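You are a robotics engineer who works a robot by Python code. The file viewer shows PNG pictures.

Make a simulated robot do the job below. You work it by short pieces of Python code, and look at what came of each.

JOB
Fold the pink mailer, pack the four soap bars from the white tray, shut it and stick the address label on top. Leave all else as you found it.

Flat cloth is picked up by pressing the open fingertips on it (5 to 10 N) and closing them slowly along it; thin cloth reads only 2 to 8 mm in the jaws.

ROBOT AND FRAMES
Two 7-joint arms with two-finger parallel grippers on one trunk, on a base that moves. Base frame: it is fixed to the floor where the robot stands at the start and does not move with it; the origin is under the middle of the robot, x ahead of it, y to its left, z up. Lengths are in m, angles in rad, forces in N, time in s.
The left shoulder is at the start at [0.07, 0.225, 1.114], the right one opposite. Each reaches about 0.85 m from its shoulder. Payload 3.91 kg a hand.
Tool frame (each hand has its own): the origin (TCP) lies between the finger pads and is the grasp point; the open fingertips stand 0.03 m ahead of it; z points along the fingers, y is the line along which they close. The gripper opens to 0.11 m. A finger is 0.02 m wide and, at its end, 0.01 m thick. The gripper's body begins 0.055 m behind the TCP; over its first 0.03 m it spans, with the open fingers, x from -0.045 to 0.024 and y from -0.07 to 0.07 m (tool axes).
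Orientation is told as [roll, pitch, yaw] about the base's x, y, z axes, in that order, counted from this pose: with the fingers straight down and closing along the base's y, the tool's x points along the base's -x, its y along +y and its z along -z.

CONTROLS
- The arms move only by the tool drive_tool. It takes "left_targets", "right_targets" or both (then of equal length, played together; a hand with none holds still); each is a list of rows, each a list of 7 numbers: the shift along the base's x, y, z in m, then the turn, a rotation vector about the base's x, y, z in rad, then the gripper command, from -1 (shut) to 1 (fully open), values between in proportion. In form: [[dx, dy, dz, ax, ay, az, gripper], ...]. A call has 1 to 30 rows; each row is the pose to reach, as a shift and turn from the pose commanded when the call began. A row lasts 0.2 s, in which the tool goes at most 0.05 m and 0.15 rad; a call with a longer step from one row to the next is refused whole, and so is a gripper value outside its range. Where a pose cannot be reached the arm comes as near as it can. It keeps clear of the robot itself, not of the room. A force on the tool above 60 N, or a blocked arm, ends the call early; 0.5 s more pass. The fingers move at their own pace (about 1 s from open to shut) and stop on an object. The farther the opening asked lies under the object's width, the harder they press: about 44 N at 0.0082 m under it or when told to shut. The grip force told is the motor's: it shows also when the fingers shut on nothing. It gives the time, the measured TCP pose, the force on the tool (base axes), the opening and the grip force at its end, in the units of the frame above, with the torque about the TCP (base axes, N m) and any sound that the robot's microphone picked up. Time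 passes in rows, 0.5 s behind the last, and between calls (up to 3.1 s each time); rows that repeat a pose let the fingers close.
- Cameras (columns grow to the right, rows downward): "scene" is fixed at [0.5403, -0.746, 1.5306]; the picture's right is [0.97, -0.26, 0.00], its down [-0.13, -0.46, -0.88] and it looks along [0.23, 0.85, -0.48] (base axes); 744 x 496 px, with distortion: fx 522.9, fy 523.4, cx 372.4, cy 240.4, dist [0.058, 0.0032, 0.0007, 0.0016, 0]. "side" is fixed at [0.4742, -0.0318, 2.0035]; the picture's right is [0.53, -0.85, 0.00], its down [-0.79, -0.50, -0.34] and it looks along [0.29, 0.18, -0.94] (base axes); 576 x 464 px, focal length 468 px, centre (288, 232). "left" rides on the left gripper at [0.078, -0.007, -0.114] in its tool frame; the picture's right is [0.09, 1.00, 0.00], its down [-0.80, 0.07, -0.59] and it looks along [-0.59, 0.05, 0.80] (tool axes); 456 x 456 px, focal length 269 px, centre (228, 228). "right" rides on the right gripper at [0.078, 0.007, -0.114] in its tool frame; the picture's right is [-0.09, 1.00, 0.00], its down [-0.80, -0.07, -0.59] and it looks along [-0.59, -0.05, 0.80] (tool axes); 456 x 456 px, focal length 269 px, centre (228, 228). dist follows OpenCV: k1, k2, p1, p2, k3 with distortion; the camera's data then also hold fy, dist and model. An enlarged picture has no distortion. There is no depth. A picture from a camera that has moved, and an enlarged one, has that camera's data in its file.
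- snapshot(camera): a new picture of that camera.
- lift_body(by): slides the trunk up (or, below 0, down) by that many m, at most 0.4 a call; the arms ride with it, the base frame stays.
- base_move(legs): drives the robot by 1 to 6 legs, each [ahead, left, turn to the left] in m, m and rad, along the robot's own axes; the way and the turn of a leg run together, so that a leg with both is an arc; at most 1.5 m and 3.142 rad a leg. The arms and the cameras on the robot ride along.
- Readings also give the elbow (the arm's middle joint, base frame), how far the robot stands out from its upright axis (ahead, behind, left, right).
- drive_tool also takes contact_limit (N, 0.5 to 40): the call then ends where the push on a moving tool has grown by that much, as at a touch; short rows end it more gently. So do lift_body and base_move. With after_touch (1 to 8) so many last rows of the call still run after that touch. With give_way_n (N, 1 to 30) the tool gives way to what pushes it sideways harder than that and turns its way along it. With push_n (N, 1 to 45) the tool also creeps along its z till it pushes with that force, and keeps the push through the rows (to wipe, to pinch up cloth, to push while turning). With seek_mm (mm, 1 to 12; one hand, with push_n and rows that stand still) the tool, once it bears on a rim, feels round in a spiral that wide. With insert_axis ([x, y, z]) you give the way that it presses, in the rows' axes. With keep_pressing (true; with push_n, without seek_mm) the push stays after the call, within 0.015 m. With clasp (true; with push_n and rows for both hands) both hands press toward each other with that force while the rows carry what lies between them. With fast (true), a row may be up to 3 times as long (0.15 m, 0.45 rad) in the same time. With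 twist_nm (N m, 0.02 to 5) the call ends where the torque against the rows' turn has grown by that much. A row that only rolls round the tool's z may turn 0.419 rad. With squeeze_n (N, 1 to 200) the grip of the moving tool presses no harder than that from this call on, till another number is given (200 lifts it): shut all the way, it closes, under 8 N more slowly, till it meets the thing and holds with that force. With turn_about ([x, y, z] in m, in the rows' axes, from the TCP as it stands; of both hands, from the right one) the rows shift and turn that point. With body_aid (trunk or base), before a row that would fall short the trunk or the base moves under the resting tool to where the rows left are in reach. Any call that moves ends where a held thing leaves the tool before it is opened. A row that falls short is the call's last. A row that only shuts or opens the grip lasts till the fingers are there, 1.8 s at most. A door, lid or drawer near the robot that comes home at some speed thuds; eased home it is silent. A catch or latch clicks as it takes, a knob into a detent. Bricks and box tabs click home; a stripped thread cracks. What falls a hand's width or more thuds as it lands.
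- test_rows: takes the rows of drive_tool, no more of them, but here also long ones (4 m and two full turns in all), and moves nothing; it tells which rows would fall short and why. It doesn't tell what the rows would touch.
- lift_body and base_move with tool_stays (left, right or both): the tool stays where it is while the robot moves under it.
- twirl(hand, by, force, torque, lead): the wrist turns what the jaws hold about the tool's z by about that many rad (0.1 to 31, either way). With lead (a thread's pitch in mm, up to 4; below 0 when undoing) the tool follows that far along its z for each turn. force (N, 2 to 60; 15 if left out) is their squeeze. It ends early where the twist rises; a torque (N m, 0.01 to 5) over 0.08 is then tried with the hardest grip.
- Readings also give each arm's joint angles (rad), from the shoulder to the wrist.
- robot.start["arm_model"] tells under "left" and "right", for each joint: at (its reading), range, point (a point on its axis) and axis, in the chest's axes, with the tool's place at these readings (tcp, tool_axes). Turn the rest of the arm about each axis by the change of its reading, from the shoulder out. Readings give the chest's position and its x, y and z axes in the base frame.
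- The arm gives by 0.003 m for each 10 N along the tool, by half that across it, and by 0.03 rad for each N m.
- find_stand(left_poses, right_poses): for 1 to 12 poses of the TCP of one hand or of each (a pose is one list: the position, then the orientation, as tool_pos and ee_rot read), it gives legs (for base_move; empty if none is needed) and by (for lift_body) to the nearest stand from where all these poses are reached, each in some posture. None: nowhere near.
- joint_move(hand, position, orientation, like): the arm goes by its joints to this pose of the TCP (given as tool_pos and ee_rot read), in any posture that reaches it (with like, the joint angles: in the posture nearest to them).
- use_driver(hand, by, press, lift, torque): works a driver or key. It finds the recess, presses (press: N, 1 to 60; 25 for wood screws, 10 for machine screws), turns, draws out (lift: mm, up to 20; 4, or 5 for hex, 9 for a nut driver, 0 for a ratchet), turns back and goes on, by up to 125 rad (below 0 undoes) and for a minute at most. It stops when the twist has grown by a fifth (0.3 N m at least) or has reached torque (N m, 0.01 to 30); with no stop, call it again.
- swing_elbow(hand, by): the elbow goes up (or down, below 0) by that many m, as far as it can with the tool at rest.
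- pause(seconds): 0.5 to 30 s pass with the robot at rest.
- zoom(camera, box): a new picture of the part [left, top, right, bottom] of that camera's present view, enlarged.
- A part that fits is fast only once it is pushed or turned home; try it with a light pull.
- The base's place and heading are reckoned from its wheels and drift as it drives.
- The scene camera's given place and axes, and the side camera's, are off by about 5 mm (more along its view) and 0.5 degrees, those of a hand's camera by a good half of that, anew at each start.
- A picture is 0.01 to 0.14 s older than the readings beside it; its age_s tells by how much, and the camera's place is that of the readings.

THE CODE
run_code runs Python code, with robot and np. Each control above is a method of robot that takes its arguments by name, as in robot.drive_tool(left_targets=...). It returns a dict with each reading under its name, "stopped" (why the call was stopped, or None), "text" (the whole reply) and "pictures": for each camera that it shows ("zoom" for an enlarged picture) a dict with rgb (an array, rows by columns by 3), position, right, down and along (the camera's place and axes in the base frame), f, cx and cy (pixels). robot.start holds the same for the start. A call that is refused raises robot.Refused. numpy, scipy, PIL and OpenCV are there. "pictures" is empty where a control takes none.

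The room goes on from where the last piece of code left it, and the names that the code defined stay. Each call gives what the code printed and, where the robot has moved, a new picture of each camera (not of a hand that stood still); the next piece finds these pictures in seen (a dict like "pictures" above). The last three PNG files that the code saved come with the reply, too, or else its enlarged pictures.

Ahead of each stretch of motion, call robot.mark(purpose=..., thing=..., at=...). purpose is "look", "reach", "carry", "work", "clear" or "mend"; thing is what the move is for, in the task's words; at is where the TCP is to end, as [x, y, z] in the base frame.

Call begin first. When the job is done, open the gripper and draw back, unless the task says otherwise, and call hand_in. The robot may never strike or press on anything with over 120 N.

Request:
begin()

```text
The code runs in /workdir/runs/start0.
clock: 0.0
left_tool_pos: [0.3545, 0.3699, 1.0755]
left_ee_rot: [-0.001, 0.001, 0.001]
left_ft_force: [-0.7, -0.2, 1.2]
left_ft_torque: [0.01, 0.01, 0.01]
left_gripper_width: 0.1099
left_grasp_force: 0.0
left_joint angles: [0.126, 2.332, 0.206, 2.046, -1.463, 0.819, 2.126]
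left_elbow: [0.0607, 0.4396, 1.3237]
right_tool_pos: [0.3076, 0.0125, 1.1771]
right_ee_rot: [-0.001, -0.001, 0.0]
right_ft_force: [0.5, -0.2, 0.2]
right_ft_torque: [0.03, -0.01, -0.01]
right_gripper_width: 0.1098
right_grasp_force: 0.1
right_joint angles: [2.957, 0.197, -1.943, 1.822, -1.073, 1.29, -3.004]
right_elbow: [0.1327, -0.2642, 1.4059]
trunk travel left (down, up): [-0.609, 0.331]
robot x, y, heading: [-0.0058, 0.0008, 0.001]
stands out: [0.406, 0.265, 0.522, 0.326]
chest position: [0.0031, 0.0019, 1.1134]
chest axes: [[1.0, 0.0, -0.0023], [0.0, 1.0, -0.0016], [0.0023, 0.0016, 1.0]]
at 0 s; pictures: scene, right, left, side
```

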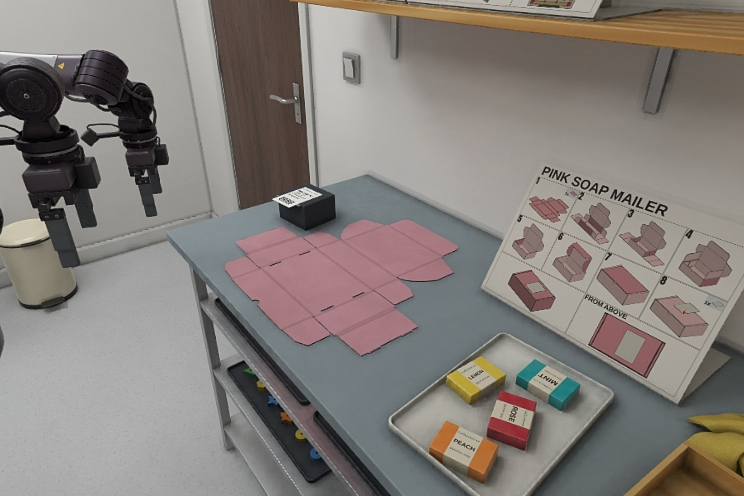

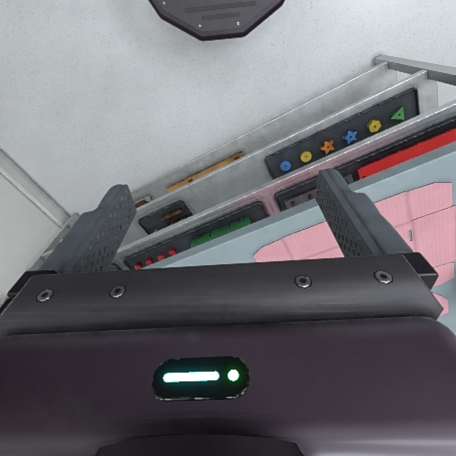

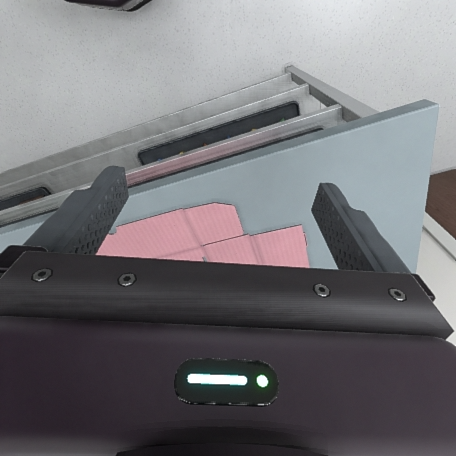

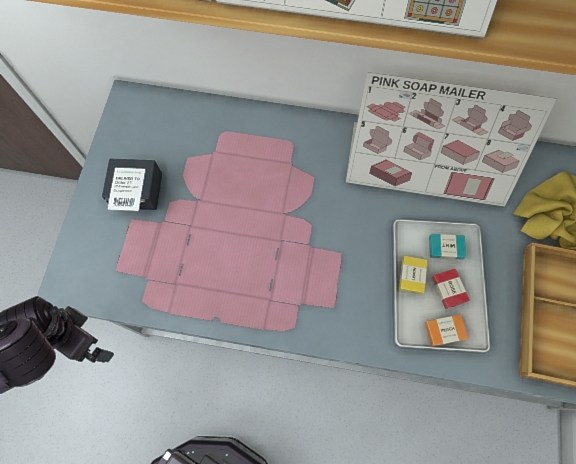

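```python
from PIL import Image
import cv2
print(robot.start.keys())
def save(p,name):
    Image.fromarray(p['rgb']).save(name)
r=robot.zoom(camera='scene',box=[470,150,744,410]); print(r['text']); z=r['pictures']['zoom']; save(z,'a.png'); print({k:v for k,v in z.items() if k!='rgb'}, z['rgb'].shape)
r=robot.zoom(camera='side',box=[340,60,560,215]); z=r['pictures']['zoom']; save(z,'b.png')
r=robot.zoom(camera='side',box=[95,115,355,345]); z=r['pictures']['zoom']; save(z,'c.png')
print(robot.start['arm_model'])
```

```text
dict_keys(['stopped', 'text', 'clock', 'left_tool_pos', 'left_ee_rot', 'left_ft_force', 'left_ft_torque', 'left_gripper_width', 'left_grasp_force', 'left_joint angles', 'left_elbow', 'right_tool_pos', 'right_ee_rot', 'right_ft_force', 'right_ft_torque', 'right_gripper_width', 'right_grasp_force', 'right_joint angles', 'right_elbow', 'trunk travel left (down, up)', 'robot x, y, heading', 'stands out', 'chest position', 'chest axes', 'pictures', 'arm_model'])
1.94 times; it has an f, cx and cy of its own
{'position': array([ 0.5403, -0.746 ,  1.5306]), 'right': array([ 0.9655, -0.2603,  0.    ]), 'down': array([-0.1252, -0.4643, -0.8768]), 'along': array([ 0.2283,  0.8466, -0.4808]), 'f': 1014.7, 'cx': 13.7, 'cy': 174.4, 'age_s': 0.12} (500, 744, 3)
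{'left': {'at': [0.12566, 2.33106, 0.2063, 2.04535, -1.46259, 0.81926, 2.12494], 'range': [[-1.15192, 2.96706], [-0.40143, 2.56563], [-2.56563, 2.56563], [0.03491, 2.51327], [-1.46608, 1.46608], [-2.00713, 2.00713], [-3.00197, 3.00197]], 'point': [[0.0674, 0.1533, 0.0006], [0.0674, 0.2233, 0.0007], [0.0595, 0.2884, 0.0623], [0.06, 0.4375, 0.2115], [0.3199, 0.3189, 0.206], [0.349, 0.3656, 0.155], [0.3492, 0.3657, 0.1]], 'axis': [[0.0, -1.0, -0.0016], [0.9918, -0.0002, 0.1277], [0.088, -0.7235, -0.6847], [0.2937, 0.6756, -0.6762], [-0.3567, -0.5789, -0.7332], [-0.85, 0.5268, -0.0024], [-0.004, -0.002, 1.0]], 'slides': [False, False, False, False, False, False, False], 'tcp': [0.3498, 0.366, -0.035], 'tool_axes': [[-1.0, 0.0007, -0.004], [0.0007, 1.0, 0.002], [0.004, 0.002, -1.0]]}, 'right': {'at': [2.95624, 0.19652, -1.94255, 1.82212, -1.0725, 1.29032, -3.00336], 'range': [[-1.15192, 2.96706], [-0.40143, 2.56563], [-2.56563, 2.56563], [0.03491, 2.51327], [-1.46608, 1.46608], [-2.00713, 2.00713], [-3.00197, 3.00197]], 'point': [[0.0674, -0.1567, 0.0001], [0.0674, -0.2267, 0.0], [0.0835, -0.2445, 0.0868], [0.1288, -0.2675, 0.2915], [0.2293, -0.0006, 0.2739], [0.3007, 0.0094, 0.2535], [0.301, 0.0095, 0.1985]], 'axis': [[0.0, -1.0, -0.0016], [0.9833, 0.0003, -0.182], [0.1785, -0.1968, 0.9641], [-0.9032, 0.3559, 0.2399], [0.27, 0.0366, 0.9622], [-0.1385, 0.9904, 0.0012], [0.0043, 0.0018, -1.0]], 'slides': [False, False, False, False, False, False, False], 'tcp': [0.3015, 0.0097, 0.0635], 'tool_axes': [[-1.0, -0.0007, -0.0043], [-0.0007, 1.0, 0.0018], [0.0043, 0.0018, -1.0]]}}
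at 0 s; pictures: a.png, b.png, c.png
```

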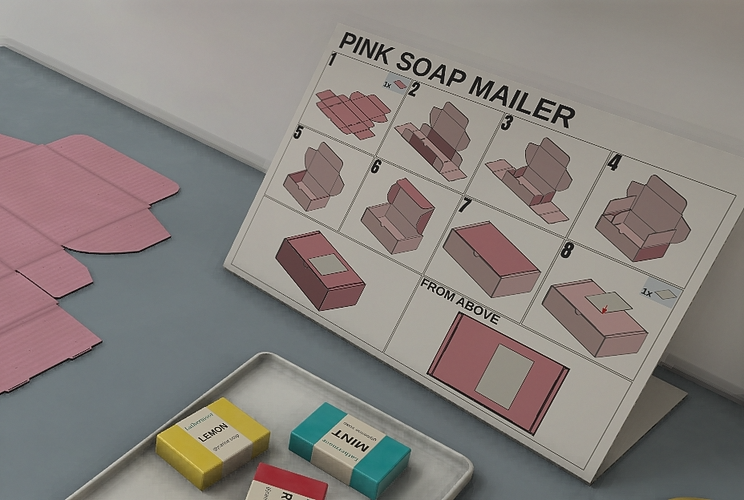

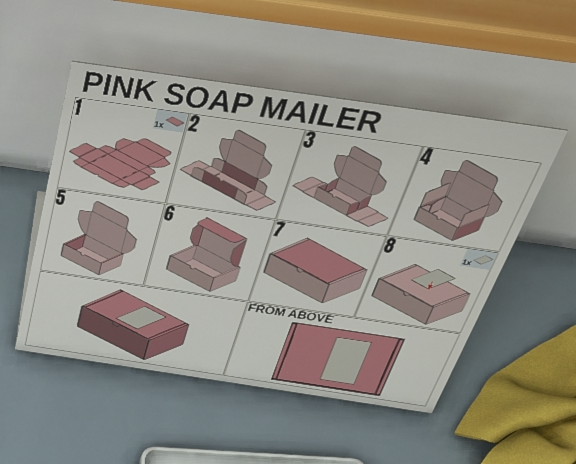

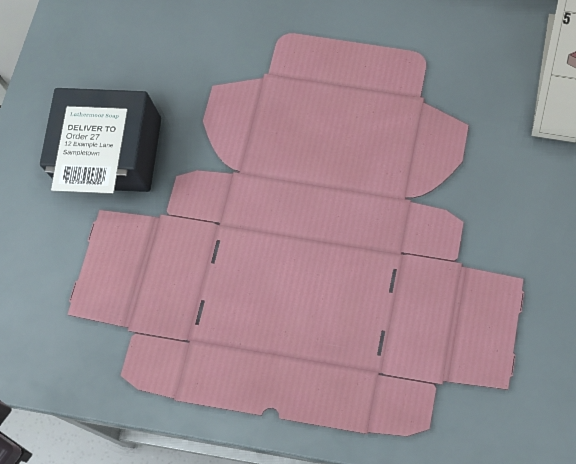

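```python
def zoom(cam,box,name=None):
    r=robot.zoom(camera=cam,box=box); z=r['pictures']['zoom']
    if name: save(z,name)
    return z
z=zoom('scene',[525,175,645,255],'a.png')
z=zoom('scene',[610,205,740,295],'b.png')
z=zoom('scene',[495,220,615,300],'c.png')
```

```text
at 0 s; pictures: a.png, b.png, c.png
```

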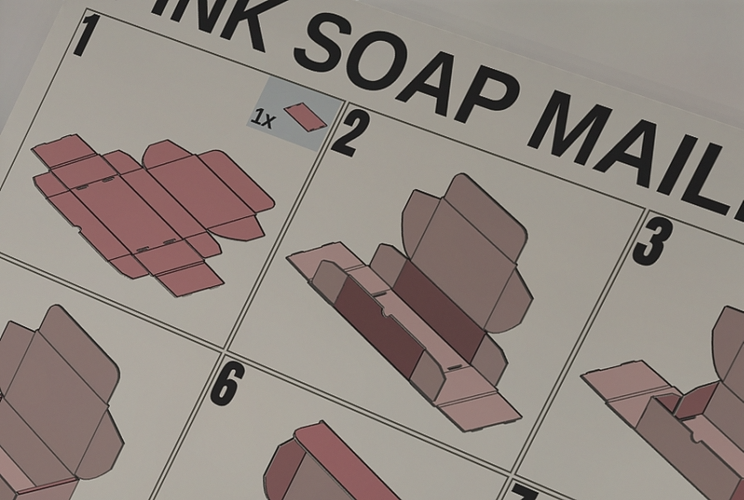

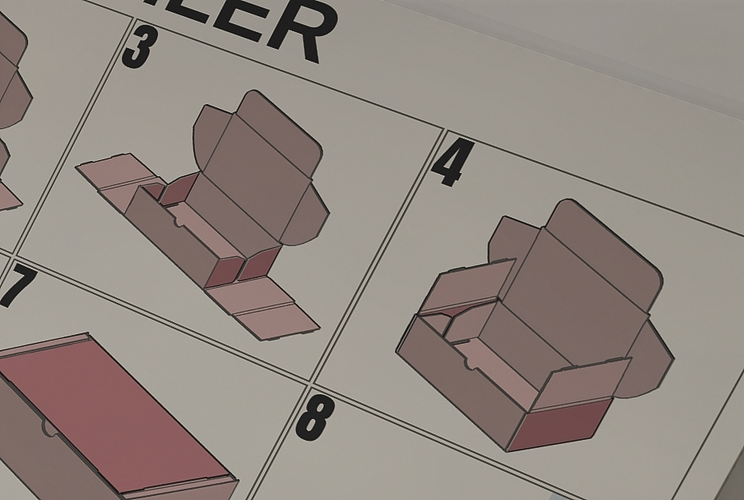

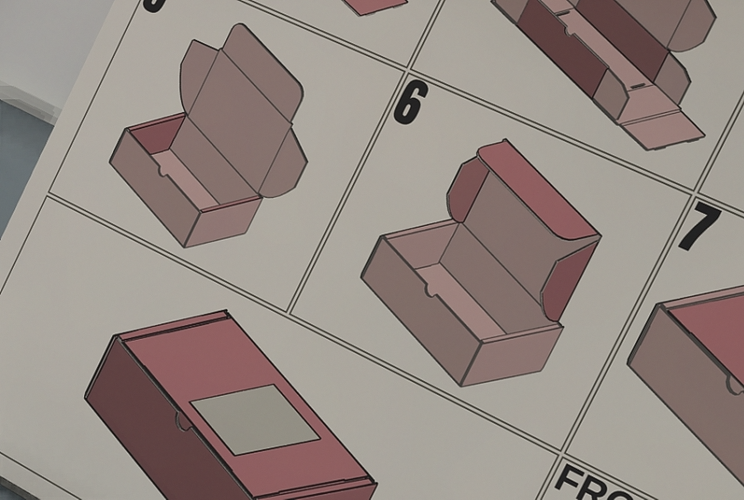

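```python
z=zoom('scene',[570,255,730,395],'a.png')
z=zoom('scene',[255,165,355,245],'b.png')
z=zoom('side',[90,145,180,220],'c.png')
```

```text
at 0 s; pictures: a.png, b.png, c.png
```

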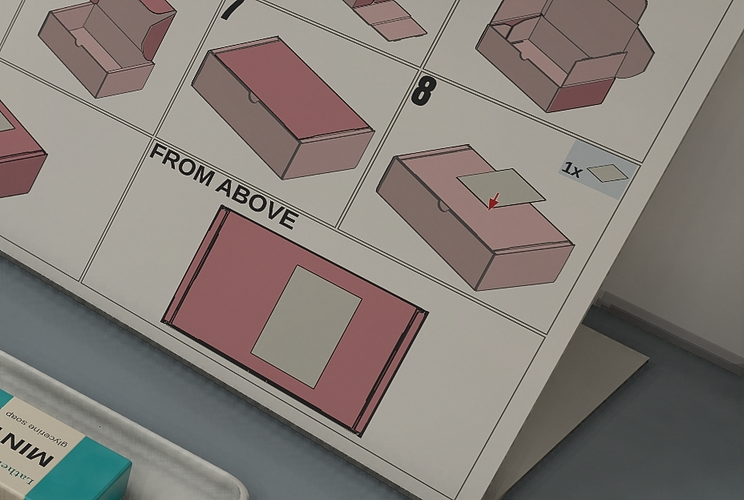

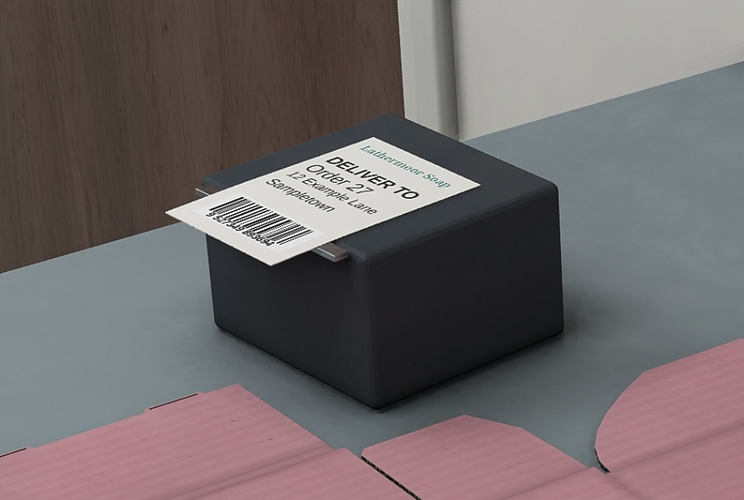

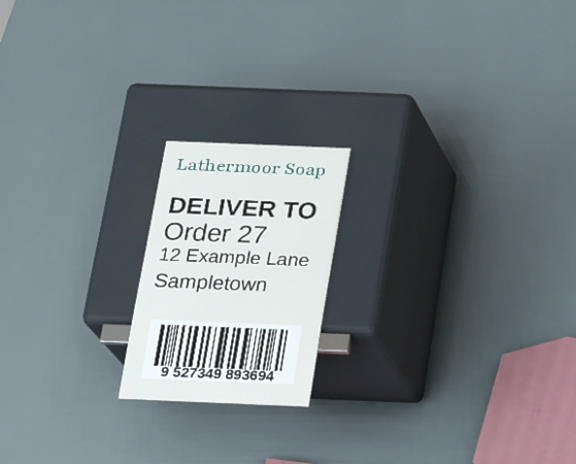

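```python
def ray(p,u,v):
    if 'dist' in p and p['dist'] is not None and np.any(np.array(p['dist'])!=0):
        K=np.array([[p['f'],0,p['cx']],[0,p.get('fy',p['f']),p['cy']],[0,0,1]])
        xy=cv2.undistortPoints(np.array([[[u,v]]],float),K,np.array(p['dist'],float))[0,0]
    else:
        xy=[(u-p['cx'])/p['f'],(v-p['cy'])/p.get('fy',p['f'])]
    d=np.array(p['along'])+xy[0]*np.array(p['right'])+xy[1]*np.array(p['down'])
    return np.array(p['position'],float),d/np.linalg.norm(d)
def onz(p,u,v,z):
    o,d=ray(p,u,v); return o+d*(z-o[2])/d[2]
def tri(*obs):
    A=np.zeros((3,3));b=np.zeros(3);rs=[]
    for p,u,v in obs:
        o,d=ray(p,u,v); M=np.eye(3)-np.outer(d,d);A+=M;b+=M@o;rs.append((o,M))
    x=np.linalg.solve(A,b)
    return x,[float(np.linalg.norm(M@(x-o))) for o,M in rs]
def proj(p,X):
    X=np.atleast_2d(X)-np.array(p['position'])
    c=np.stack([X@np.array(p['right']),X@np.array(p['down']),X@np.array(p['along'])],1)
    if 'dist' in p and p['dist'] is not None:
        K=np.array([[p['f'],0,p['cx']],[0,p.get('fy',p['f']),p['cy']],[0,0,1]])
        return cv2.projectPoints(c,np.zeros(3),np.zeros(3),K,np.array(p['dist'],float))[0][:,0]
    return np.stack([p['cx']+p['f']*c[:,0]/c[:,2],p['cy']+p.get('fy',p['f'])*c[:,1]/c[:,2]],1)
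np.set_printoptions(precision=4,suppress=True,linewidth=150)
zs=zoom('scene',[215,200,470,370],'a.png')
zd=zoom('side',[105,125,350,340],'b.png')
for z in (zs,zd): print({k:v for k,v in z.items() if k!='rgb'}, z['rgb'].shape)
for k,p in robot.start['pictures'].items(): print(k,{k:v for k,v in p.items() if k!='rgb'})
```

```text
{'position': array([ 0.5403, -0.746 ,  1.5306]), 'right': array([ 0.9655, -0.2603,  0.    ]), 'down': array([-0.1252, -0.4643, -0.8768]), 'along': array([ 0.2283,  0.8466, -0.4808]), 'f': 1531.2, 'cx': 459.0, 'cy': 120.4, 'age_s': 0.12} (500, 744, 3)
{'position': array([ 0.4742, -0.0318,  2.0035]), 'right': array([ 0.5336, -0.8458,  0.    ]), 'down': array([-0.7938, -0.5008, -0.345 ]), 'along': array([ 0.2918,  0.1841, -0.9386]), 'f': 1009.9, 'cx': 418.6, 'cy': 230.9, 'age_s': 0.115} (464, 576, 3)
scene {'position': array([ 0.5403, -0.746 ,  1.5306]), 'right': array([ 0.9655, -0.2603,  0.    ]), 'down': array([-0.1252, -0.4643, -0.8768]), 'along': array([ 0.2283,  0.8466, -0.4808]), 'f': 522.9, 'cx': 372.4, 'cy': 240.4, 'fy': 523.4, 'dist': array([0.058 , 0.0032, 0.0007, 0.0016, 0.    ]), 'model': 'radial', 'age_s': 0.12}
right {'position': array([0.2286, 0.019 , 1.2889]), 'right': array([ 0.0868,  0.9962, -0.0004]), 'down': array([ 0.8012, -0.0695,  0.5945]), 'along': array([ 0.5922, -0.0519, -0.8042]), 'f': 269.0, 'cx': 228.0, 'cy': 228.0, 'age_s': 0.118}
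left {'position': array([0.2773, 0.3627, 1.1891]), 'right': array([-0.0861,  0.9963, -0.001 ]), 'down': array([0.8014, 0.0698, 0.5941]), 'along': array([ 0.5919,  0.0504, -0.8044]), 'f': 269.0, 'cx': 228.0, 'cy': 228.0, 'age_s': 0.088}
side {'position': array([ 0.4742, -0.0318,  2.0035]), 'right': array([ 0.5336, -0.8458,  0.    ]), 'down': array([-0.7938, -0.5008, -0.345 ]), 'along': array([ 0.2918,  0.1841, -0.9386]), 'f': 467.9, 'cx': 288.0, 'cy': 232.0, 'age_s': 0.115}
at 0 s; pictures: a.png, b.png
```

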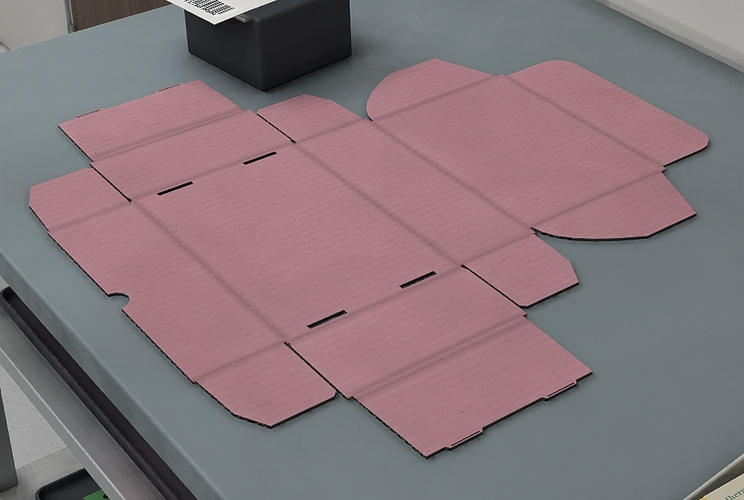

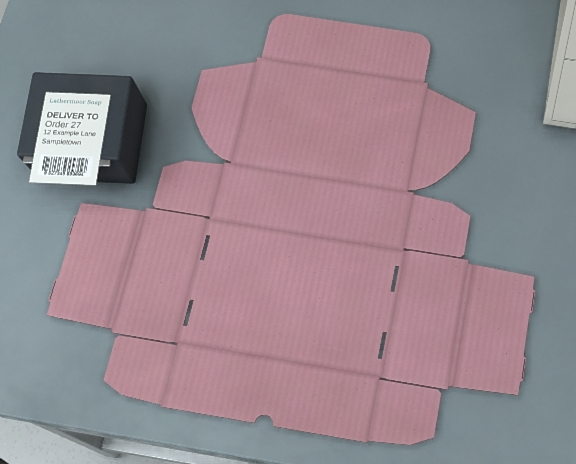

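```python
pairs={'Rin_front':((427,457),(519,394)),'Rin_back':((592,373),(534,277)),'Lin_front':((58,124),(47,315)),'Lin_back':((200,81),(80,204)),
'slotRF':((327,319),(382,345)),'slotRB':((418,278),(395,279)),'slotLF':((175,188),(188,313)),'slotLB':((260,157),(205,247)),
'wingR':((696,213),(476,111)),'wingL':((435,59),(201,69))}
for k,(a,b) in pairs.items():
    print(k,*tri((zs,*a),(zd,*b)))
```

```text
Rin_front [ 0.7194 -0.0099  0.8698] [0.0018182132130868183, 0.00181821321308674]
Rin_back [0.8497 0.0451 0.8688] [0.0008435403034919835, 0.0008435403034919554]
Lin_front [0.5075 0.4982 0.8732] [0.001017820041413857, 0.001017820041413823]
Lin_back [0.6381 0.5548 0.8701] [0.00047406867588233796, 0.0004740686758826326]
slotRF [0.6846 0.1514 0.8712] [0.001332558788117749, 0.0013325587881176703]
slotRB [0.7592 0.1812 0.8737] [0.000749782544997956, 0.0007497825449978165]
slotLF [0.5966 0.3619 0.8725] [0.0009452241077658394, 0.0009452241077659193]
slotLB [0.6722 0.3931 0.8733] [0.0010762453601664342, 0.001076245360166318]
wingR [0.9982 0.2147 0.8718] [0.0008932013667754447, 0.0008932013667755507]
wingL [0.8637 0.5408 0.871 ] [0.00038975705989777014, 0.0003897570598973564]
at 0 s; pictures: none, as the robot has not moved
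```

```python
from PIL import ImageDraw
th=np.radians(22.7); C0=np.array([0.678,0.272,0.0])
def frame(C,th):
    ex=np.array([np.cos(th),np.sin(th),0]); ey=np.array([-np.sin(th),np.cos(th),0]); return np.array(C,float),ex,ey
def ortho(p,C,th,z,ur,vr,res=0.0005,grid=0.02,name=None):
    # picture: up = +u (forward), left = +v
    C,ex,ey=frame(C,th)
    us=np.arange(ur[1],ur[0],-res); vs=np.arange(vr[1],vr[0],-res)
    U,V=np.meshgrid(us,vs,indexing='ij')
    P=C+U[...,None]*ex+V[...,None]*ey; P[...,2]=z
    uv=proj(p,P.reshape(-1,3)).reshape(U.shape+(2,)).astype(np.float32)
    im=cv2.remap(p['rgb'],uv[...,0]-0.0,uv[...,1]-0.0,cv2.INTER_CUBIC)
    I=Image.fromarray(im); d=ImageDraw.Draw(I)
    if grid:
        for u in np.arange(np.ceil(ur[0]/grid)*grid,ur[1],grid):
            y=(ur[1]-u)/res; d.line([(0,y),(8,y)],fill=(255,255,0)); d.text((10,y-5),'%d'%round(u*1000),fill=(255,255,0))
            for v in np.arange(np.ceil(vr[0]/grid)*grid,vr[1],grid):
                x=(vr[1]-v)/res; d.point([(x,y),(x+1,y),(x-1,y),(x,y+1),(x,y-1)],fill=(0,0,255))
        for v in np.arange(np.ceil(vr[0]/grid)*grid,vr[1],grid):
            x=(vr[1]-v)/res; d.line([(x,0),(x,8)],fill=(255,255,0)); d.text((x-8,10),'%d'%round(v*1000),fill=(255,255,0))
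    if name: I.save(name)
    return I
ortho(zd,C0,th,0.872,(-0.22,0.40),(-0.32,0.32),res=0.0006,name='a.png')
ortho(zs,C0,th,0.872,(-0.22,0.40),(-0.32,0.32),res=0.0006,name='b.png')
```

```text
at 0 s; pictures: a.png, b.png
```

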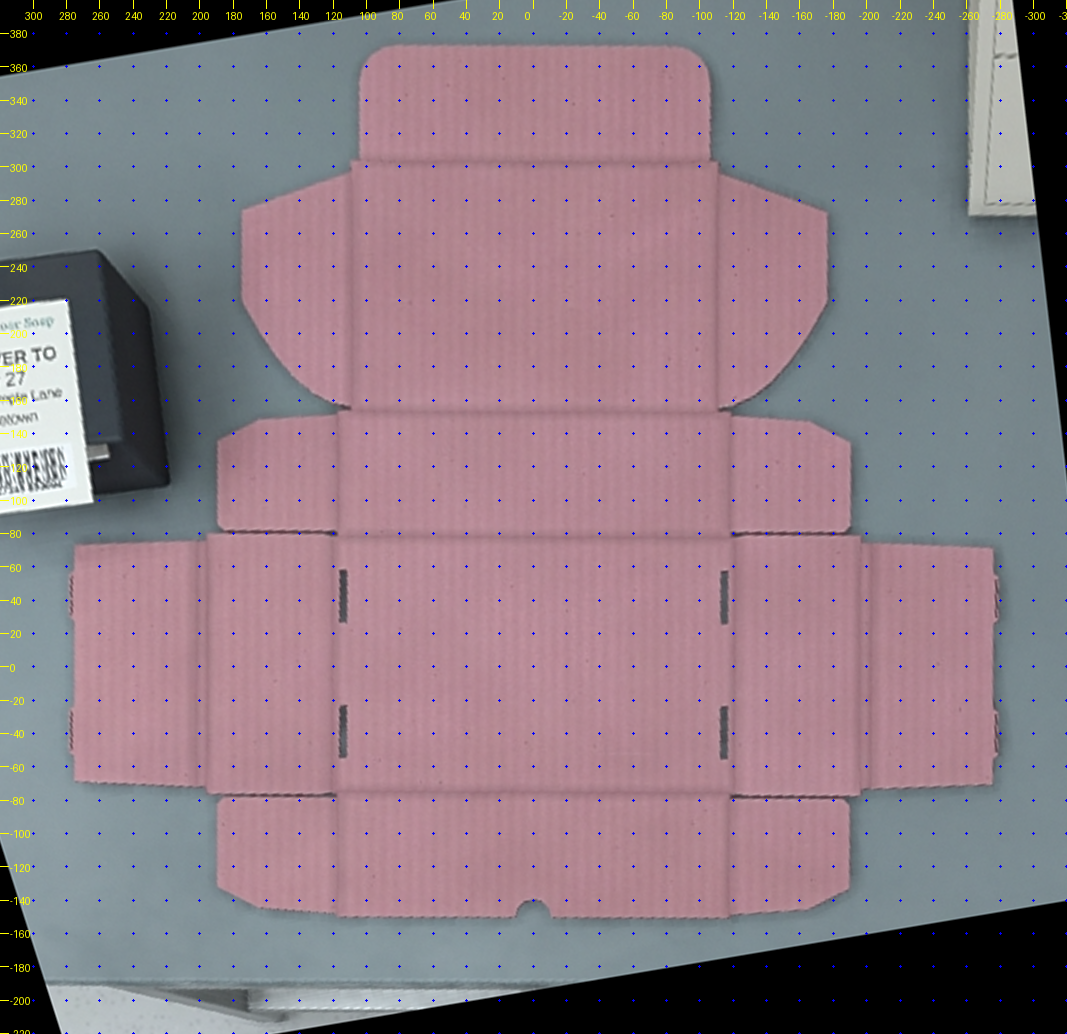

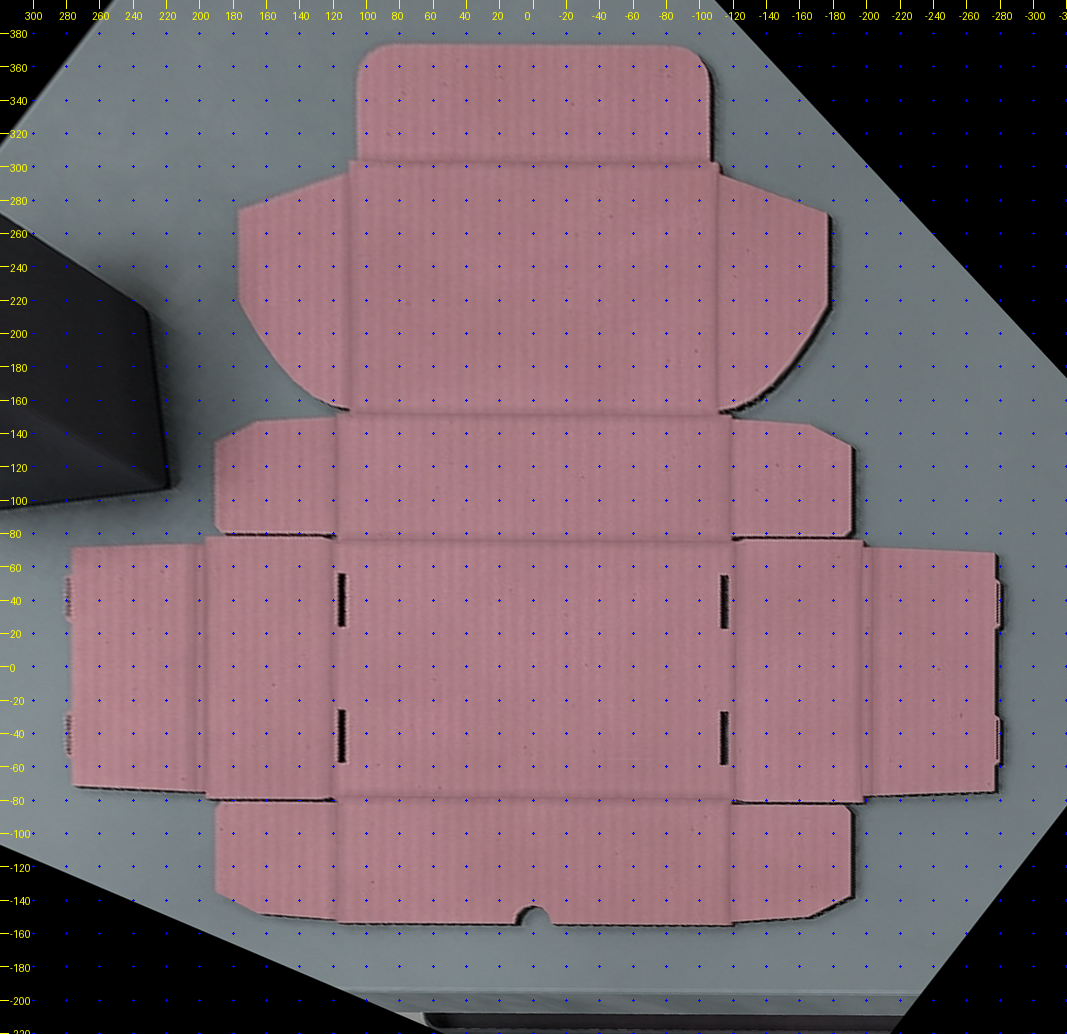

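```python
z=zoom('scene',[325,305,425,365],'a.png')
z=zoom('scene',[10,170,170,280],'b.png')
z=zoom('left',[60,140,180,260],'c.png')
```

```text
at 0 s; pictures: a.png, b.png, c.png
```

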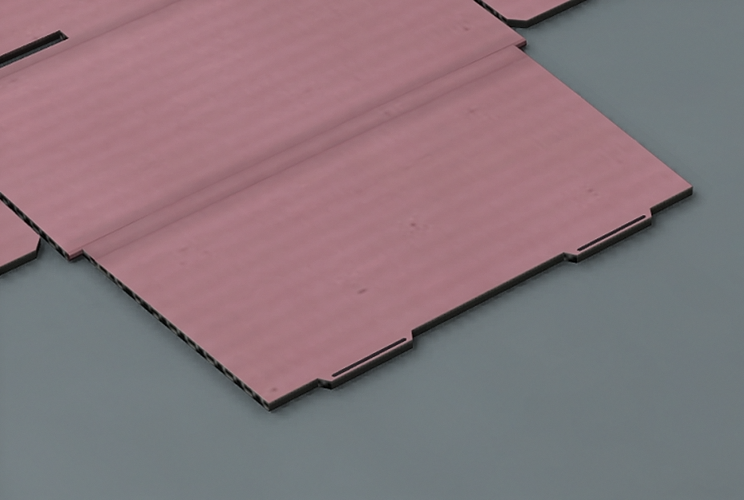

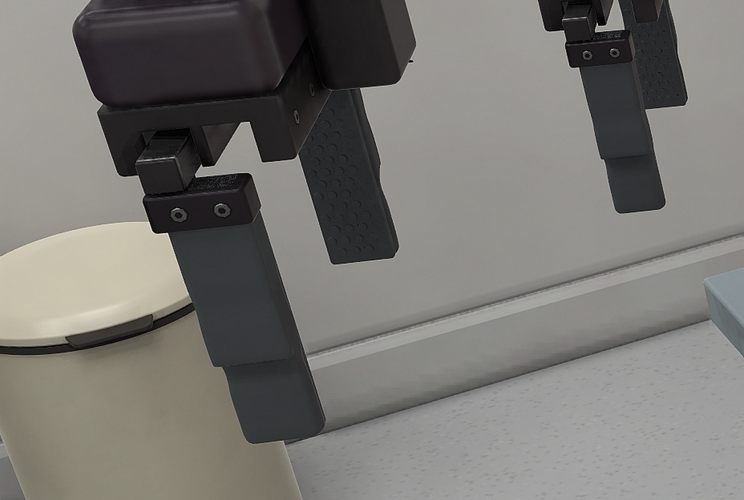

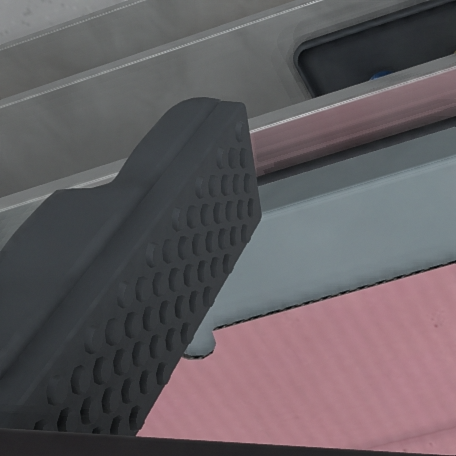

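```python
S0=robot.start['pictures']
ortho(S0['side'],C0,th,0.869,(-0.85,0.6),(-0.95,0.55),res=0.0014,grid=0.1,name='a.png')
zt=zoom('scene',[380,325,625,496],'b.png')
zt2=zoom('side',[375,210,510,360],'c.png')
```

```text
at 0 s; pictures: a.png, b.png, c.png
```

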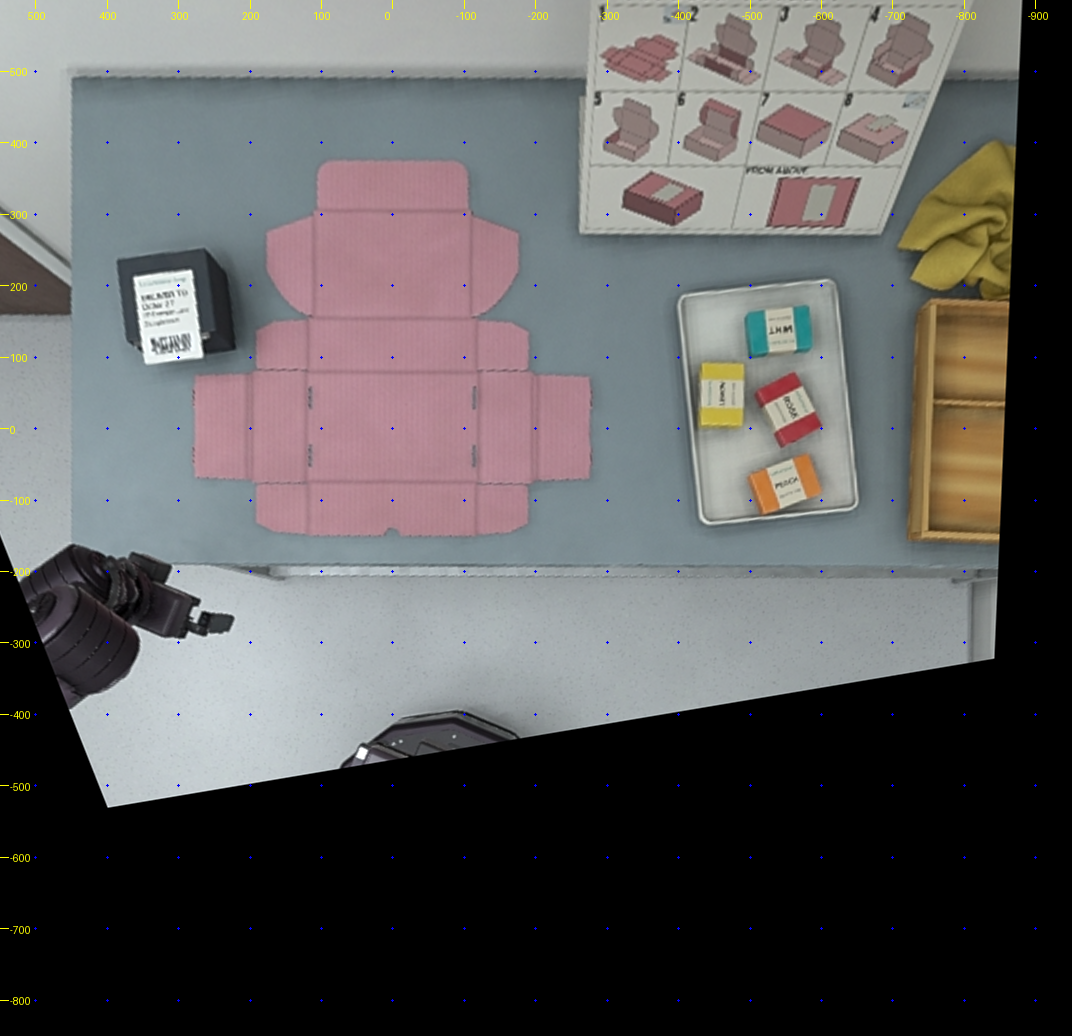

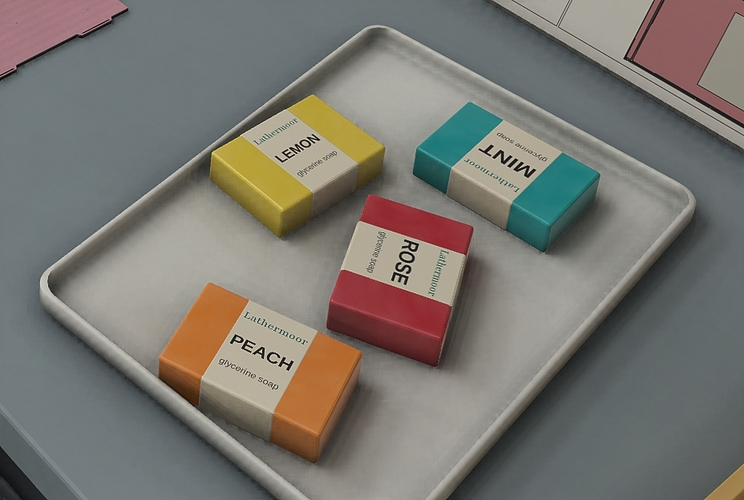

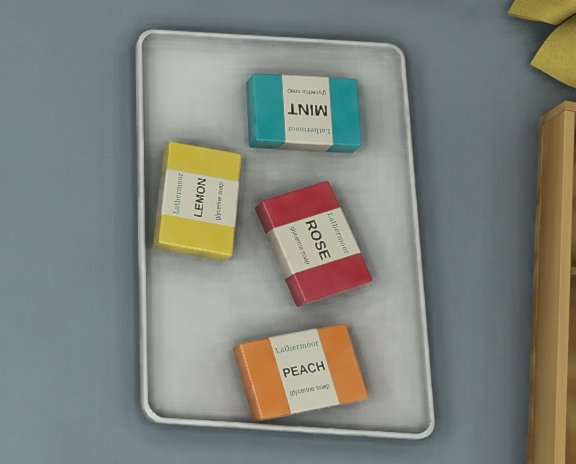

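```python
def tobox(X,C=C0,t=th):
    C,ex,ey=frame(C,t); X=np.array(X); return np.array([(X-C)@ex,(X-C)@ey,X[2]])
soap_px={'lemon':[((210,151),(169,141)),((313,94),(241,153)) ,((384,146),(232,253)),((281,210),(158,243))],
}
# scene picture: top-face corners ; side picture: top-face corners
soap_px={
'lemon':[((313,94),(169,141)),((384,146),(241,153)),((281,210),(232,253)),((210,151),(158,243))],
'mint':[((469,101),(254,73)),((600,172),(357,79)),((550,226),(361,145)),((415,149),(255,140))],
'rose':[((369,195),(263,201)),((474,226),(329,180)),((441,340),(373,276)),((328,304),(306,299))],
'peach':[((209,282),(241,344)),((362,350),(346,323)),((320,435),(367,394)),((159,359),(261,415))]}
soap={}
for k,l in soap_px.items():
    P=[]
    for a,b in l:
        x,e=tri((zt,*a),(zt2,*b)); P.append(tobox(x)); 
    P=np.array(P); soap[k]=P
    print(k,P.mean(0),[round(np.linalg.norm(P[i]-P[(i+1)%4]),4) for i in range(4)],[round(np.degrees(np.arctan2(*(P[(i+1)%4]-P[i])[[1,0]])),1) for i in range(4)]);print(P)
zl=zoom('scene',[255,165,355,245]); zl2=zoom('side',[90,145,180,220])
lab=[]
for a,b in [((165,211),(119,399)),((271,265),(309,406)),((481,182),(351,148)),((372,137),(166,141))]:
    x,e=tri((zl,*a),(zl2,*b)); lab.append(tobox(x)); print('label',tobox(x),e)
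for a,b in [((361,254),(372,328)),((557,184),(412,96)),((394,112),(129,85)),((376,409),(424,402)),((338,256),(349,337))]:
    x,e=tri((zl,*a),(zl2,*b)); print('disp',tobox(x),e)
# shelf front edge : intersect planes of the edge line in both cameras
def plane(p,a,b):
    o,d1=ray(p,*a);o,d2=ray(p,*b);n=np.cross(d1,d2);return o,n/np.linalg.norm(n)
o1,n1=plane(S0['scene'],(300,2),(740,52)); o2,n2=plane(S0['side'],(60,5),(570,74))
d=np.cross(n1,n2);d/=np.linalg.norm(d); X=np.linalg.solve(np.array([n1,n2,d]),[n1@o1,n2@o2,d@C0]); print('shelf edge',tobox(X),d)
```

```text
lemon [ 0.0404 -0.4556  0.893 ] [np.float64(0.057), np.float64(0.0836), np.float64(0.0571), np.float64(0.0857)] [np.float64(-91.5), np.float64(178.6), np.float64(90.7), np.float64(-1.4)]
[[ 0.0834 -0.4282  0.8923]
 [ 0.082  -0.4851  0.8933]
 [-0.0016 -0.4831  0.8927]
 [-0.0023 -0.426   0.8938]]
mint [ 0.129  -0.5358  0.8924] [np.float64(0.0839), np.float64(0.0557), np.float64(0.085), np.float64(0.0567)] [np.float64(-83.8), np.float64(-173.8), np.float64(96.9), np.float64(5.0)]
[[ 0.1523 -0.4914  0.8937]
 [ 0.1615 -0.5748  0.8937]
 [ 0.1061 -0.5807  0.8911]
 [ 0.096  -0.4964  0.8911]]
rose [ 0.022  -0.5491  0.8911] [np.float64(0.0573), np.float64(0.0817), np.float64(0.0576), np.float64(0.0826)] [np.float64(-62.6), np.float64(-153.0), np.float64(118.2), np.float64(26.8)]
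[[ 0.0454 -0.5051  0.8923]
 [ 0.0718 -0.556   0.8927]
 [-0.001  -0.5931  0.8897]
 [-0.0282 -0.5423  0.8896]]
peach [-0.0815 -0.5437  0.8908] [np.float64(0.0839), np.float64(0.0546), np.float64(0.0844), np.float64(0.0548)] [np.float64(-69.3), np.float64(-159.7), np.float64(110.8), np.float64(19.8)]
[[-0.0707 -0.4951  0.8926]
 [-0.041  -0.5736  0.8926]
 [-0.0921 -0.5925  0.8887]
 [-0.1221 -0.5136  0.8894]]
label [0.062  0.3085 0.9464] [0.000582240715311825, 0.0005822407153118463]
label [0.0718 0.2339 0.9455] [0.0007064082992755224, 0.0007064082992755452]
label [0.1847 0.247  0.9484] [0.0001893832687464961, 0.00018938326874675808]
label [0.1756 0.3234 0.9467] [0.000559238454080065, 0.0005592384540798827]
disp [0.1074 0.2182 0.9465] [0.0016752117951009972, 0.0016752117951010816]
disp [0.2133 0.2298 0.9457] [0.00022570024234219876, 0.00022570024234232046]
disp [0.2002 0.3466 0.9448] [0.0006359426757895505, 0.0006359426757897973]
disp [0.1073 0.2162 0.8732] [0.0008447994419361532, 0.0008447994419361166]
disp [0.1024 0.2276 0.9437] [0.0024291269451228803, 0.0024291269451227394]
shelf edge [0.2337 0.0035 1.4162] [-0.3811  0.9245 -0.0033]
at 0 s; pictures: 018_zoom.png, 019_zoom.png
```

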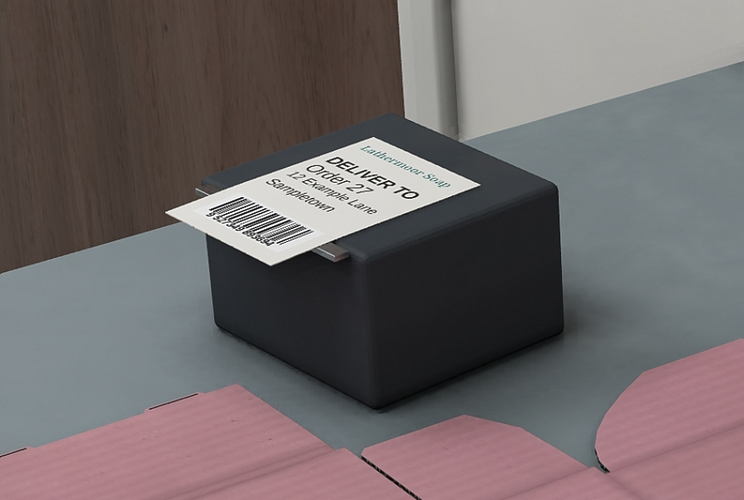

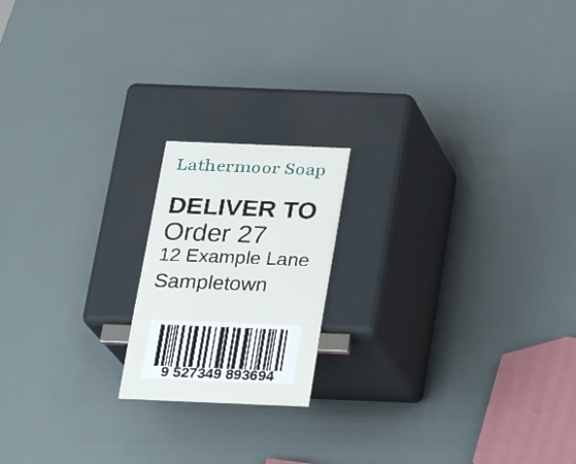

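```python
from scipy.spatial.transform import Rotation as Rot, Slerp
R0=np.diag([-1.,1,-1])
def rpy2R(r): return Rot.from_euler('xyz',r).as_matrix()@R0
def R2rpy(R): return Rot.from_matrix(R@R0.T).as_euler('xyz')
def Rx(a): return Rot.from_euler('x',a,degrees=True).as_matrix()
def Ry(a): return Rot.from_euler('y',a,degrees=True).as_matrix()
def Rz(a): return Rot.from_euler('z',a,degrees=True).as_matrix()
last=robot.start
def meas(h,r=None):
    r=r or last; return np.array(r[h+'_tool_pos']),rpy2R(r[h+'_ee_rot'])
# emulate a stand (u,v in table frame, heading along u) from the present stand
def emu(h,stand,tip,R):
    p=np.array([tip[0]-stand[0]-0.0058,tip[1]-stand[1]+0.0008,0.869+tip[2]])-0.03*R[:,2]
    p0,Rc=meas(h)
    row=list(p-p0)+list(Rot.from_matrix(R@Rc.T).as_rotvec())+[-1]
    mid=[x*0.5 for x in row[:6]]+[-1]; mid[2]=max(mid[2],row[2]*0.3)
    return robot.test_rows(**{h+'_targets':[mid,row]})['text']
st=(-0.52,-0.03)
for nm,h,tip,R in [('front v','right',(-0.212,-0.08,0),R0),('front tilt25','right',(-0.212,-0.08,0),Ry(-25)@R0),('front tilt45','right',(-0.212,-0.08,0),Ry(-45)@R0),
  ('wing','right',(0.19,-0.19,0),R0),('wing far','right',(0.24,-0.19,0),R0),('hold','left',(-0.05,0.055,0),R0),('mint','right',(0.129,-0.536,0.008),R0),('side','right',(-0.05,-0.29,0),R0)]:
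    print(nm,':',emu(h,st,tip,R))
```

```text
front v : every row is in reach
front tilt25 : right hand would fall short: row 2 (row 2: the arm would meet the robot's body; short by 0.115 m and 0.122 rad; the last pose is in reach with the trunk moved by 0.1 m; with body_aid the robot looks for a place from which the rows are in reach)
front tilt45 : right hand would fall short: row 2 (row 2: the arm would meet the robot's body; short by 0.19 m and 0.367 rad; the last pose is in reach with the trunk moved by 0.15 m; with body_aid the robot looks for a place from which the rows are in reach)
wing : right hand would fall short: row 1, 2 (row 1: joint 3, 7 at its end (1 is at the shoulder); short by 0.051 m and 0.0 rad; another posture of the arm reaches the last pose; with body_aid the robot looks for a place from which the rows are in reach)
wing far : right hand would fall short: row 1, 2 (row 1: joint 3, 7 at its end (1 is at the shoulder); short by 0.073 m and 0.0 rad; no clear posture reaches the last pose from here; it does with the base 0.1 m ahead and 0.0 to the left; it does with the tool turned by [0.0, -0.524, 0.0] rad about the base axes; with body_aid the robot looks for a place from which the rows are in reach)
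hold : left hand would fall short: row 2 (row 2: joint 1, 2, 5 at its end (1 is at the shoulder); short by 0.048 m and 0.0 rad; another posture of the arm reaches the last pose; with body_aid the robot looks for a place from which the rows are in reach)
mint : right hand would fall short: row 1, 2 (row 1: joint 1, 7 at its end (1 is at the shoulder); short by 0.305 m and 0.0 rad; another posture of the arm reaches the last pose; with body_aid the robot looks for a place from which the rows are in reach)
side : right hand would fall short: row 1, 2 (row 1: joint 1, 7 at its end (1 is at the shoulder); short by 0.133 m and 0.0 rad; another posture of the arm reaches the last pose; with body_aid the robot looks for a place from which the rows are in reach)
at 0 s; pictures: scene, side
```

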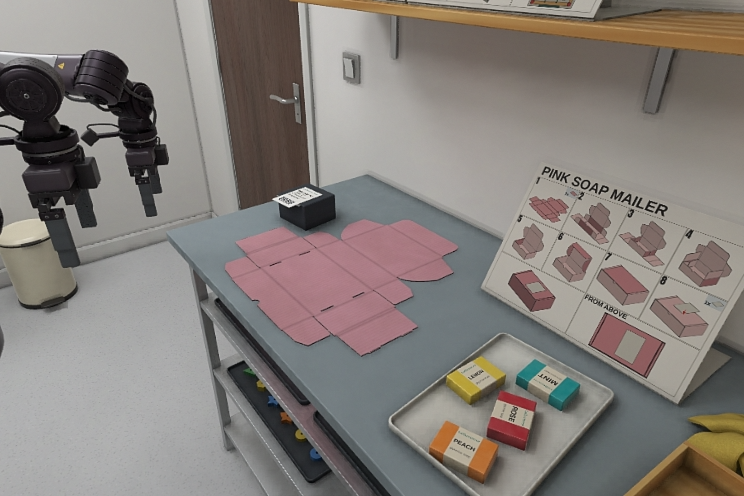

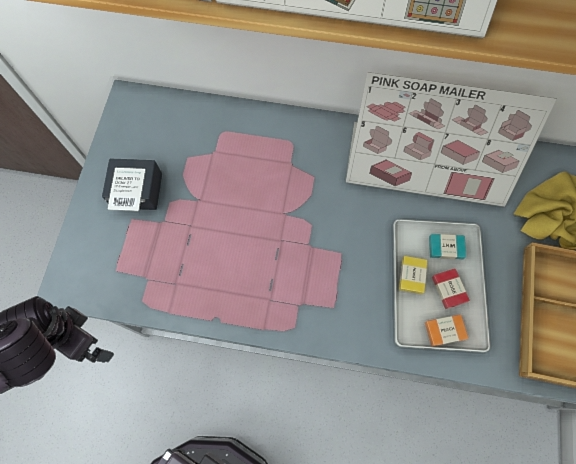

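```python
AM=robot.start['arm_model']
def rodr(a,t):
    K=np.array([[0,-a[2],a[1]],[a[2],0,-a[0]],[-a[1],a[0],0]]); return np.eye(3)+np.sin(t)*K+(1-np.cos(t))*K@K
ARM={}
for h in ('left','right'):
    m=AM[h]; ax=np.array(m['axis']); ax/=np.linalg.norm(ax,axis=1)[:,None]
    ARM[h]=dict(at=np.array(m['at']),pt=np.array(m['point']),ax=ax,tcp=np.array(m['tcp']),R=np.array(m['tool_axes']).T,rng=np.array(m['range']))
def fk(h,q):
    m=ARM[h]; R=np.eye(3); t=np.zeros(3); P=[];A=[]
    for i in range(7):
        P.append(R@m['pt'][i]+t); A.append(R@m['ax'][i])
        Ri=rodr(m['ax'][i],q[i]-m['at'][i]); ti=m['pt'][i]-Ri@m['pt'][i]
        t=R@ti+t; R=R@Ri
    return R@m['tcp']+t,R@m['R'],np.array(P),np.array(A)
def ik(h,p,R,q0,it=100,center=0.0):
    q=np.array(q0,float); rng=ARM[h]['rng']
    for k in range(it):
        x,Rc,P,A=fk(h,q)
        e=np.r_[p-x,0.3*Rot.from_matrix(R@Rc.T).as_rotvec()]
        J=np.vstack([np.cross(A,x-P).T,0.3*A.T])
        Ji=J.T@np.linalg.inv(J@J.T+1e-4*np.eye(6))
        dq=Ji@e
        if center and k<it-15:
            s=(q-rng.mean(1))/(np.diff(rng).ravel()/2); dq+=(np.eye(7)-Ji@J)@(-center*s**5)
        n=np.abs(dq).max()
        if n>0.3: dq*=0.3/n
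        q=np.clip(q+dq,rng[:,0]+0.01,rng[:,1]-0.01)
        if not center and np.linalg.norm(e)<2e-5: break
    x,Rc,P,A=fk(h,q)
    return q,np.linalg.norm(np.r_[p-x,0.3*Rot.from_matrix(R@Rc.T).as_rotvec()])
def margin(h,q):
    rng=ARM[h]['rng']; return np.minimum(q-rng[:,0],rng[:,1]-q).min()
for h in ARM:
    x,R,P,A=fk(h,np.zeros(7)); print(h,x,'\n',R,'\n',P,'\n',A)
rs=np.random.RandomState(0)
def sols(h,p,R,n=30):
    out=[];rng=ARM[h]['rng']
    for i in range(n):
        q,e=ik(h,p,R,rs.uniform(rng[:,0],rng[:,1]),it=80,center=0.2)
        if e<1e-3 and not any(np.abs(q-o).max()<0.3 for o in out): out.append(q)
    return sorted(out,key=lambda q:-margin(h,q))
for dz in (0,0.12):
  for h,p in (('left',[0.47,0.085,0.9-1.1134-dz]),('right',[0.36,-0.05,0.9-1.1134-dz]),('right',[0.66,-0.16,0.9-1.1134-dz])):
    print(h,p)
    for q in sols(h,np.array(p),R0,20): print('  ',q.round(2),round(margin(h,q),2),'elbow',fk(h,q)[2][3].round(2),'w5',fk(h,q)[2][4].round(2))
```

```text
left [ 0.0694  0.2248 -0.8493] 
 [[-1.     -0.      0.0024]
 [-0.      1.      0.0015]
 [-0.0024  0.0015 -1.    ]] 
 [[ 0.0674  0.1533  0.0006]
 [ 0.0674  0.2233  0.0007]
 [ 0.0676  0.2234 -0.0893]
 [ 0.0881  0.2238 -0.2992]
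 [ 0.0688  0.2243 -0.5843]
 [ 0.0689  0.2245 -0.6593]
 [ 0.0691  0.2245 -0.7143]] 
 [[ 0.     -1.     -0.0016]
 [ 1.      0.      0.0024]
 [-0.0024 -0.0017  1.    ]
 [-0.     -1.     -0.0016]
 [ 1.      0.0001  0.0024]
 [ 0.     -1.     -0.0015]
 [-0.0024 -0.0015  1.    ]]
right [ 0.0693 -0.2254 -0.85  ] 
 [[-1.     -0.      0.0024]
 [-0.      1.      0.0017]
 [-0.0024  0.0017 -1.    ]] 
 [[ 0.0674 -0.1567  0.0001]
 [ 0.0674 -0.2267 -0.    ]
 [ 0.0676 -0.2266 -0.0901]
 [ 0.0881 -0.2263 -0.3   ]
 [ 0.0688 -0.2258 -0.5851]
 [ 0.069  -0.2257 -0.66  ]
 [ 0.0691 -0.2256 -0.715 ]] 
 [[ 0.     -1.     -0.0016]
 [-1.      0.     -0.0023]
 [ 0.0023  0.0016 -1.    ]
 [ 0.     -1.     -0.0016]
 [-1.     -0.     -0.0024]
 [ 0.     -1.     -0.0017]
 [ 0.0024  0.0017 -1.    ]]
left [0.47, 0.085, -0.21339999999999992]
right [0.36, -0.05, -0.21339999999999992]
   [ 2.29  0.31 -2.11  2.14 -0.97  0.43 -2.94] 0.06 elbow [ 0.29 -0.3   0.18] w5 [ 0.33 -0.06  0.04]
right [0.66, -0.16, -0.21339999999999992]
   [ 1.8  -0.19  2.44  0.51  1.35  0.83 -1.88] 0.12 elbow [ 0.36 -0.18  0.05] w5 [ 0.64 -0.21  0.03]
   [ 0.98 -0.07 -0.17  1.    0.25 -1.99 -0.08] 0.01 elbow [ 0.33 -0.2  -0.15] w5 [ 0.59 -0.15 -0.05]
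left [0.47, 0.085, -0.3333999999999999]
   [ 1.6   0.44 -1.85  1.63 -1.31  0.02  2.76] 0.16 elbow [0.35 0.33 0.01] w5 [ 0.47  0.08 -0.07]
right [0.36, -0.05, -0.3333999999999999]
   [ 1.99  0.21 -2.25  2.04 -0.88  0.12 -2.98] 0.02 elbow [ 0.34 -0.27  0.11] w5 [ 0.35 -0.05 -0.07]
right [0.66, -0.16, -0.3333999999999999]
   [ 1.09  0.   -0.01  0.47 -1.12 -1.56  1.12] 0.34 elbow [ 0.34 -0.23 -0.12] w5 [ 0.63 -0.23 -0.14]
   [ 0.93 -0.06  0.07  0.73 -0.76 -1.71  0.76] 0.3 elbow [ 0.32 -0.21 -0.16] w5 [ 0.61 -0.21 -0.15]
   [ 0.91 -0.11 -0.2   0.77  0.67 -1.72 -0.45] 0.29 elbow [ 0.31 -0.19 -0.17] w5 [ 0.59 -0.13 -0.15]
   [ 0.85 -0.08 -0.04  0.88 -0.14 -1.74  0.23] 0.27 elbow [ 0.3  -0.2  -0.18] w5 [ 0.59 -0.18 -0.16]
   [ 1.03 -0.18 -0.15  0.55  1.05 -1.61 -0.82] 0.22 elbow [ 0.33 -0.17 -0.13] w5 [ 0.61 -0.11 -0.15]
   [ 1.56 -0.05 -2.37  0.41 -1.17  0.72  2.18] 0.19 elbow [ 0.37 -0.2  -0.02] w5 [ 0.63 -0.12 -0.09]
at 0 s; pictures: none, as the robot has not moved
```

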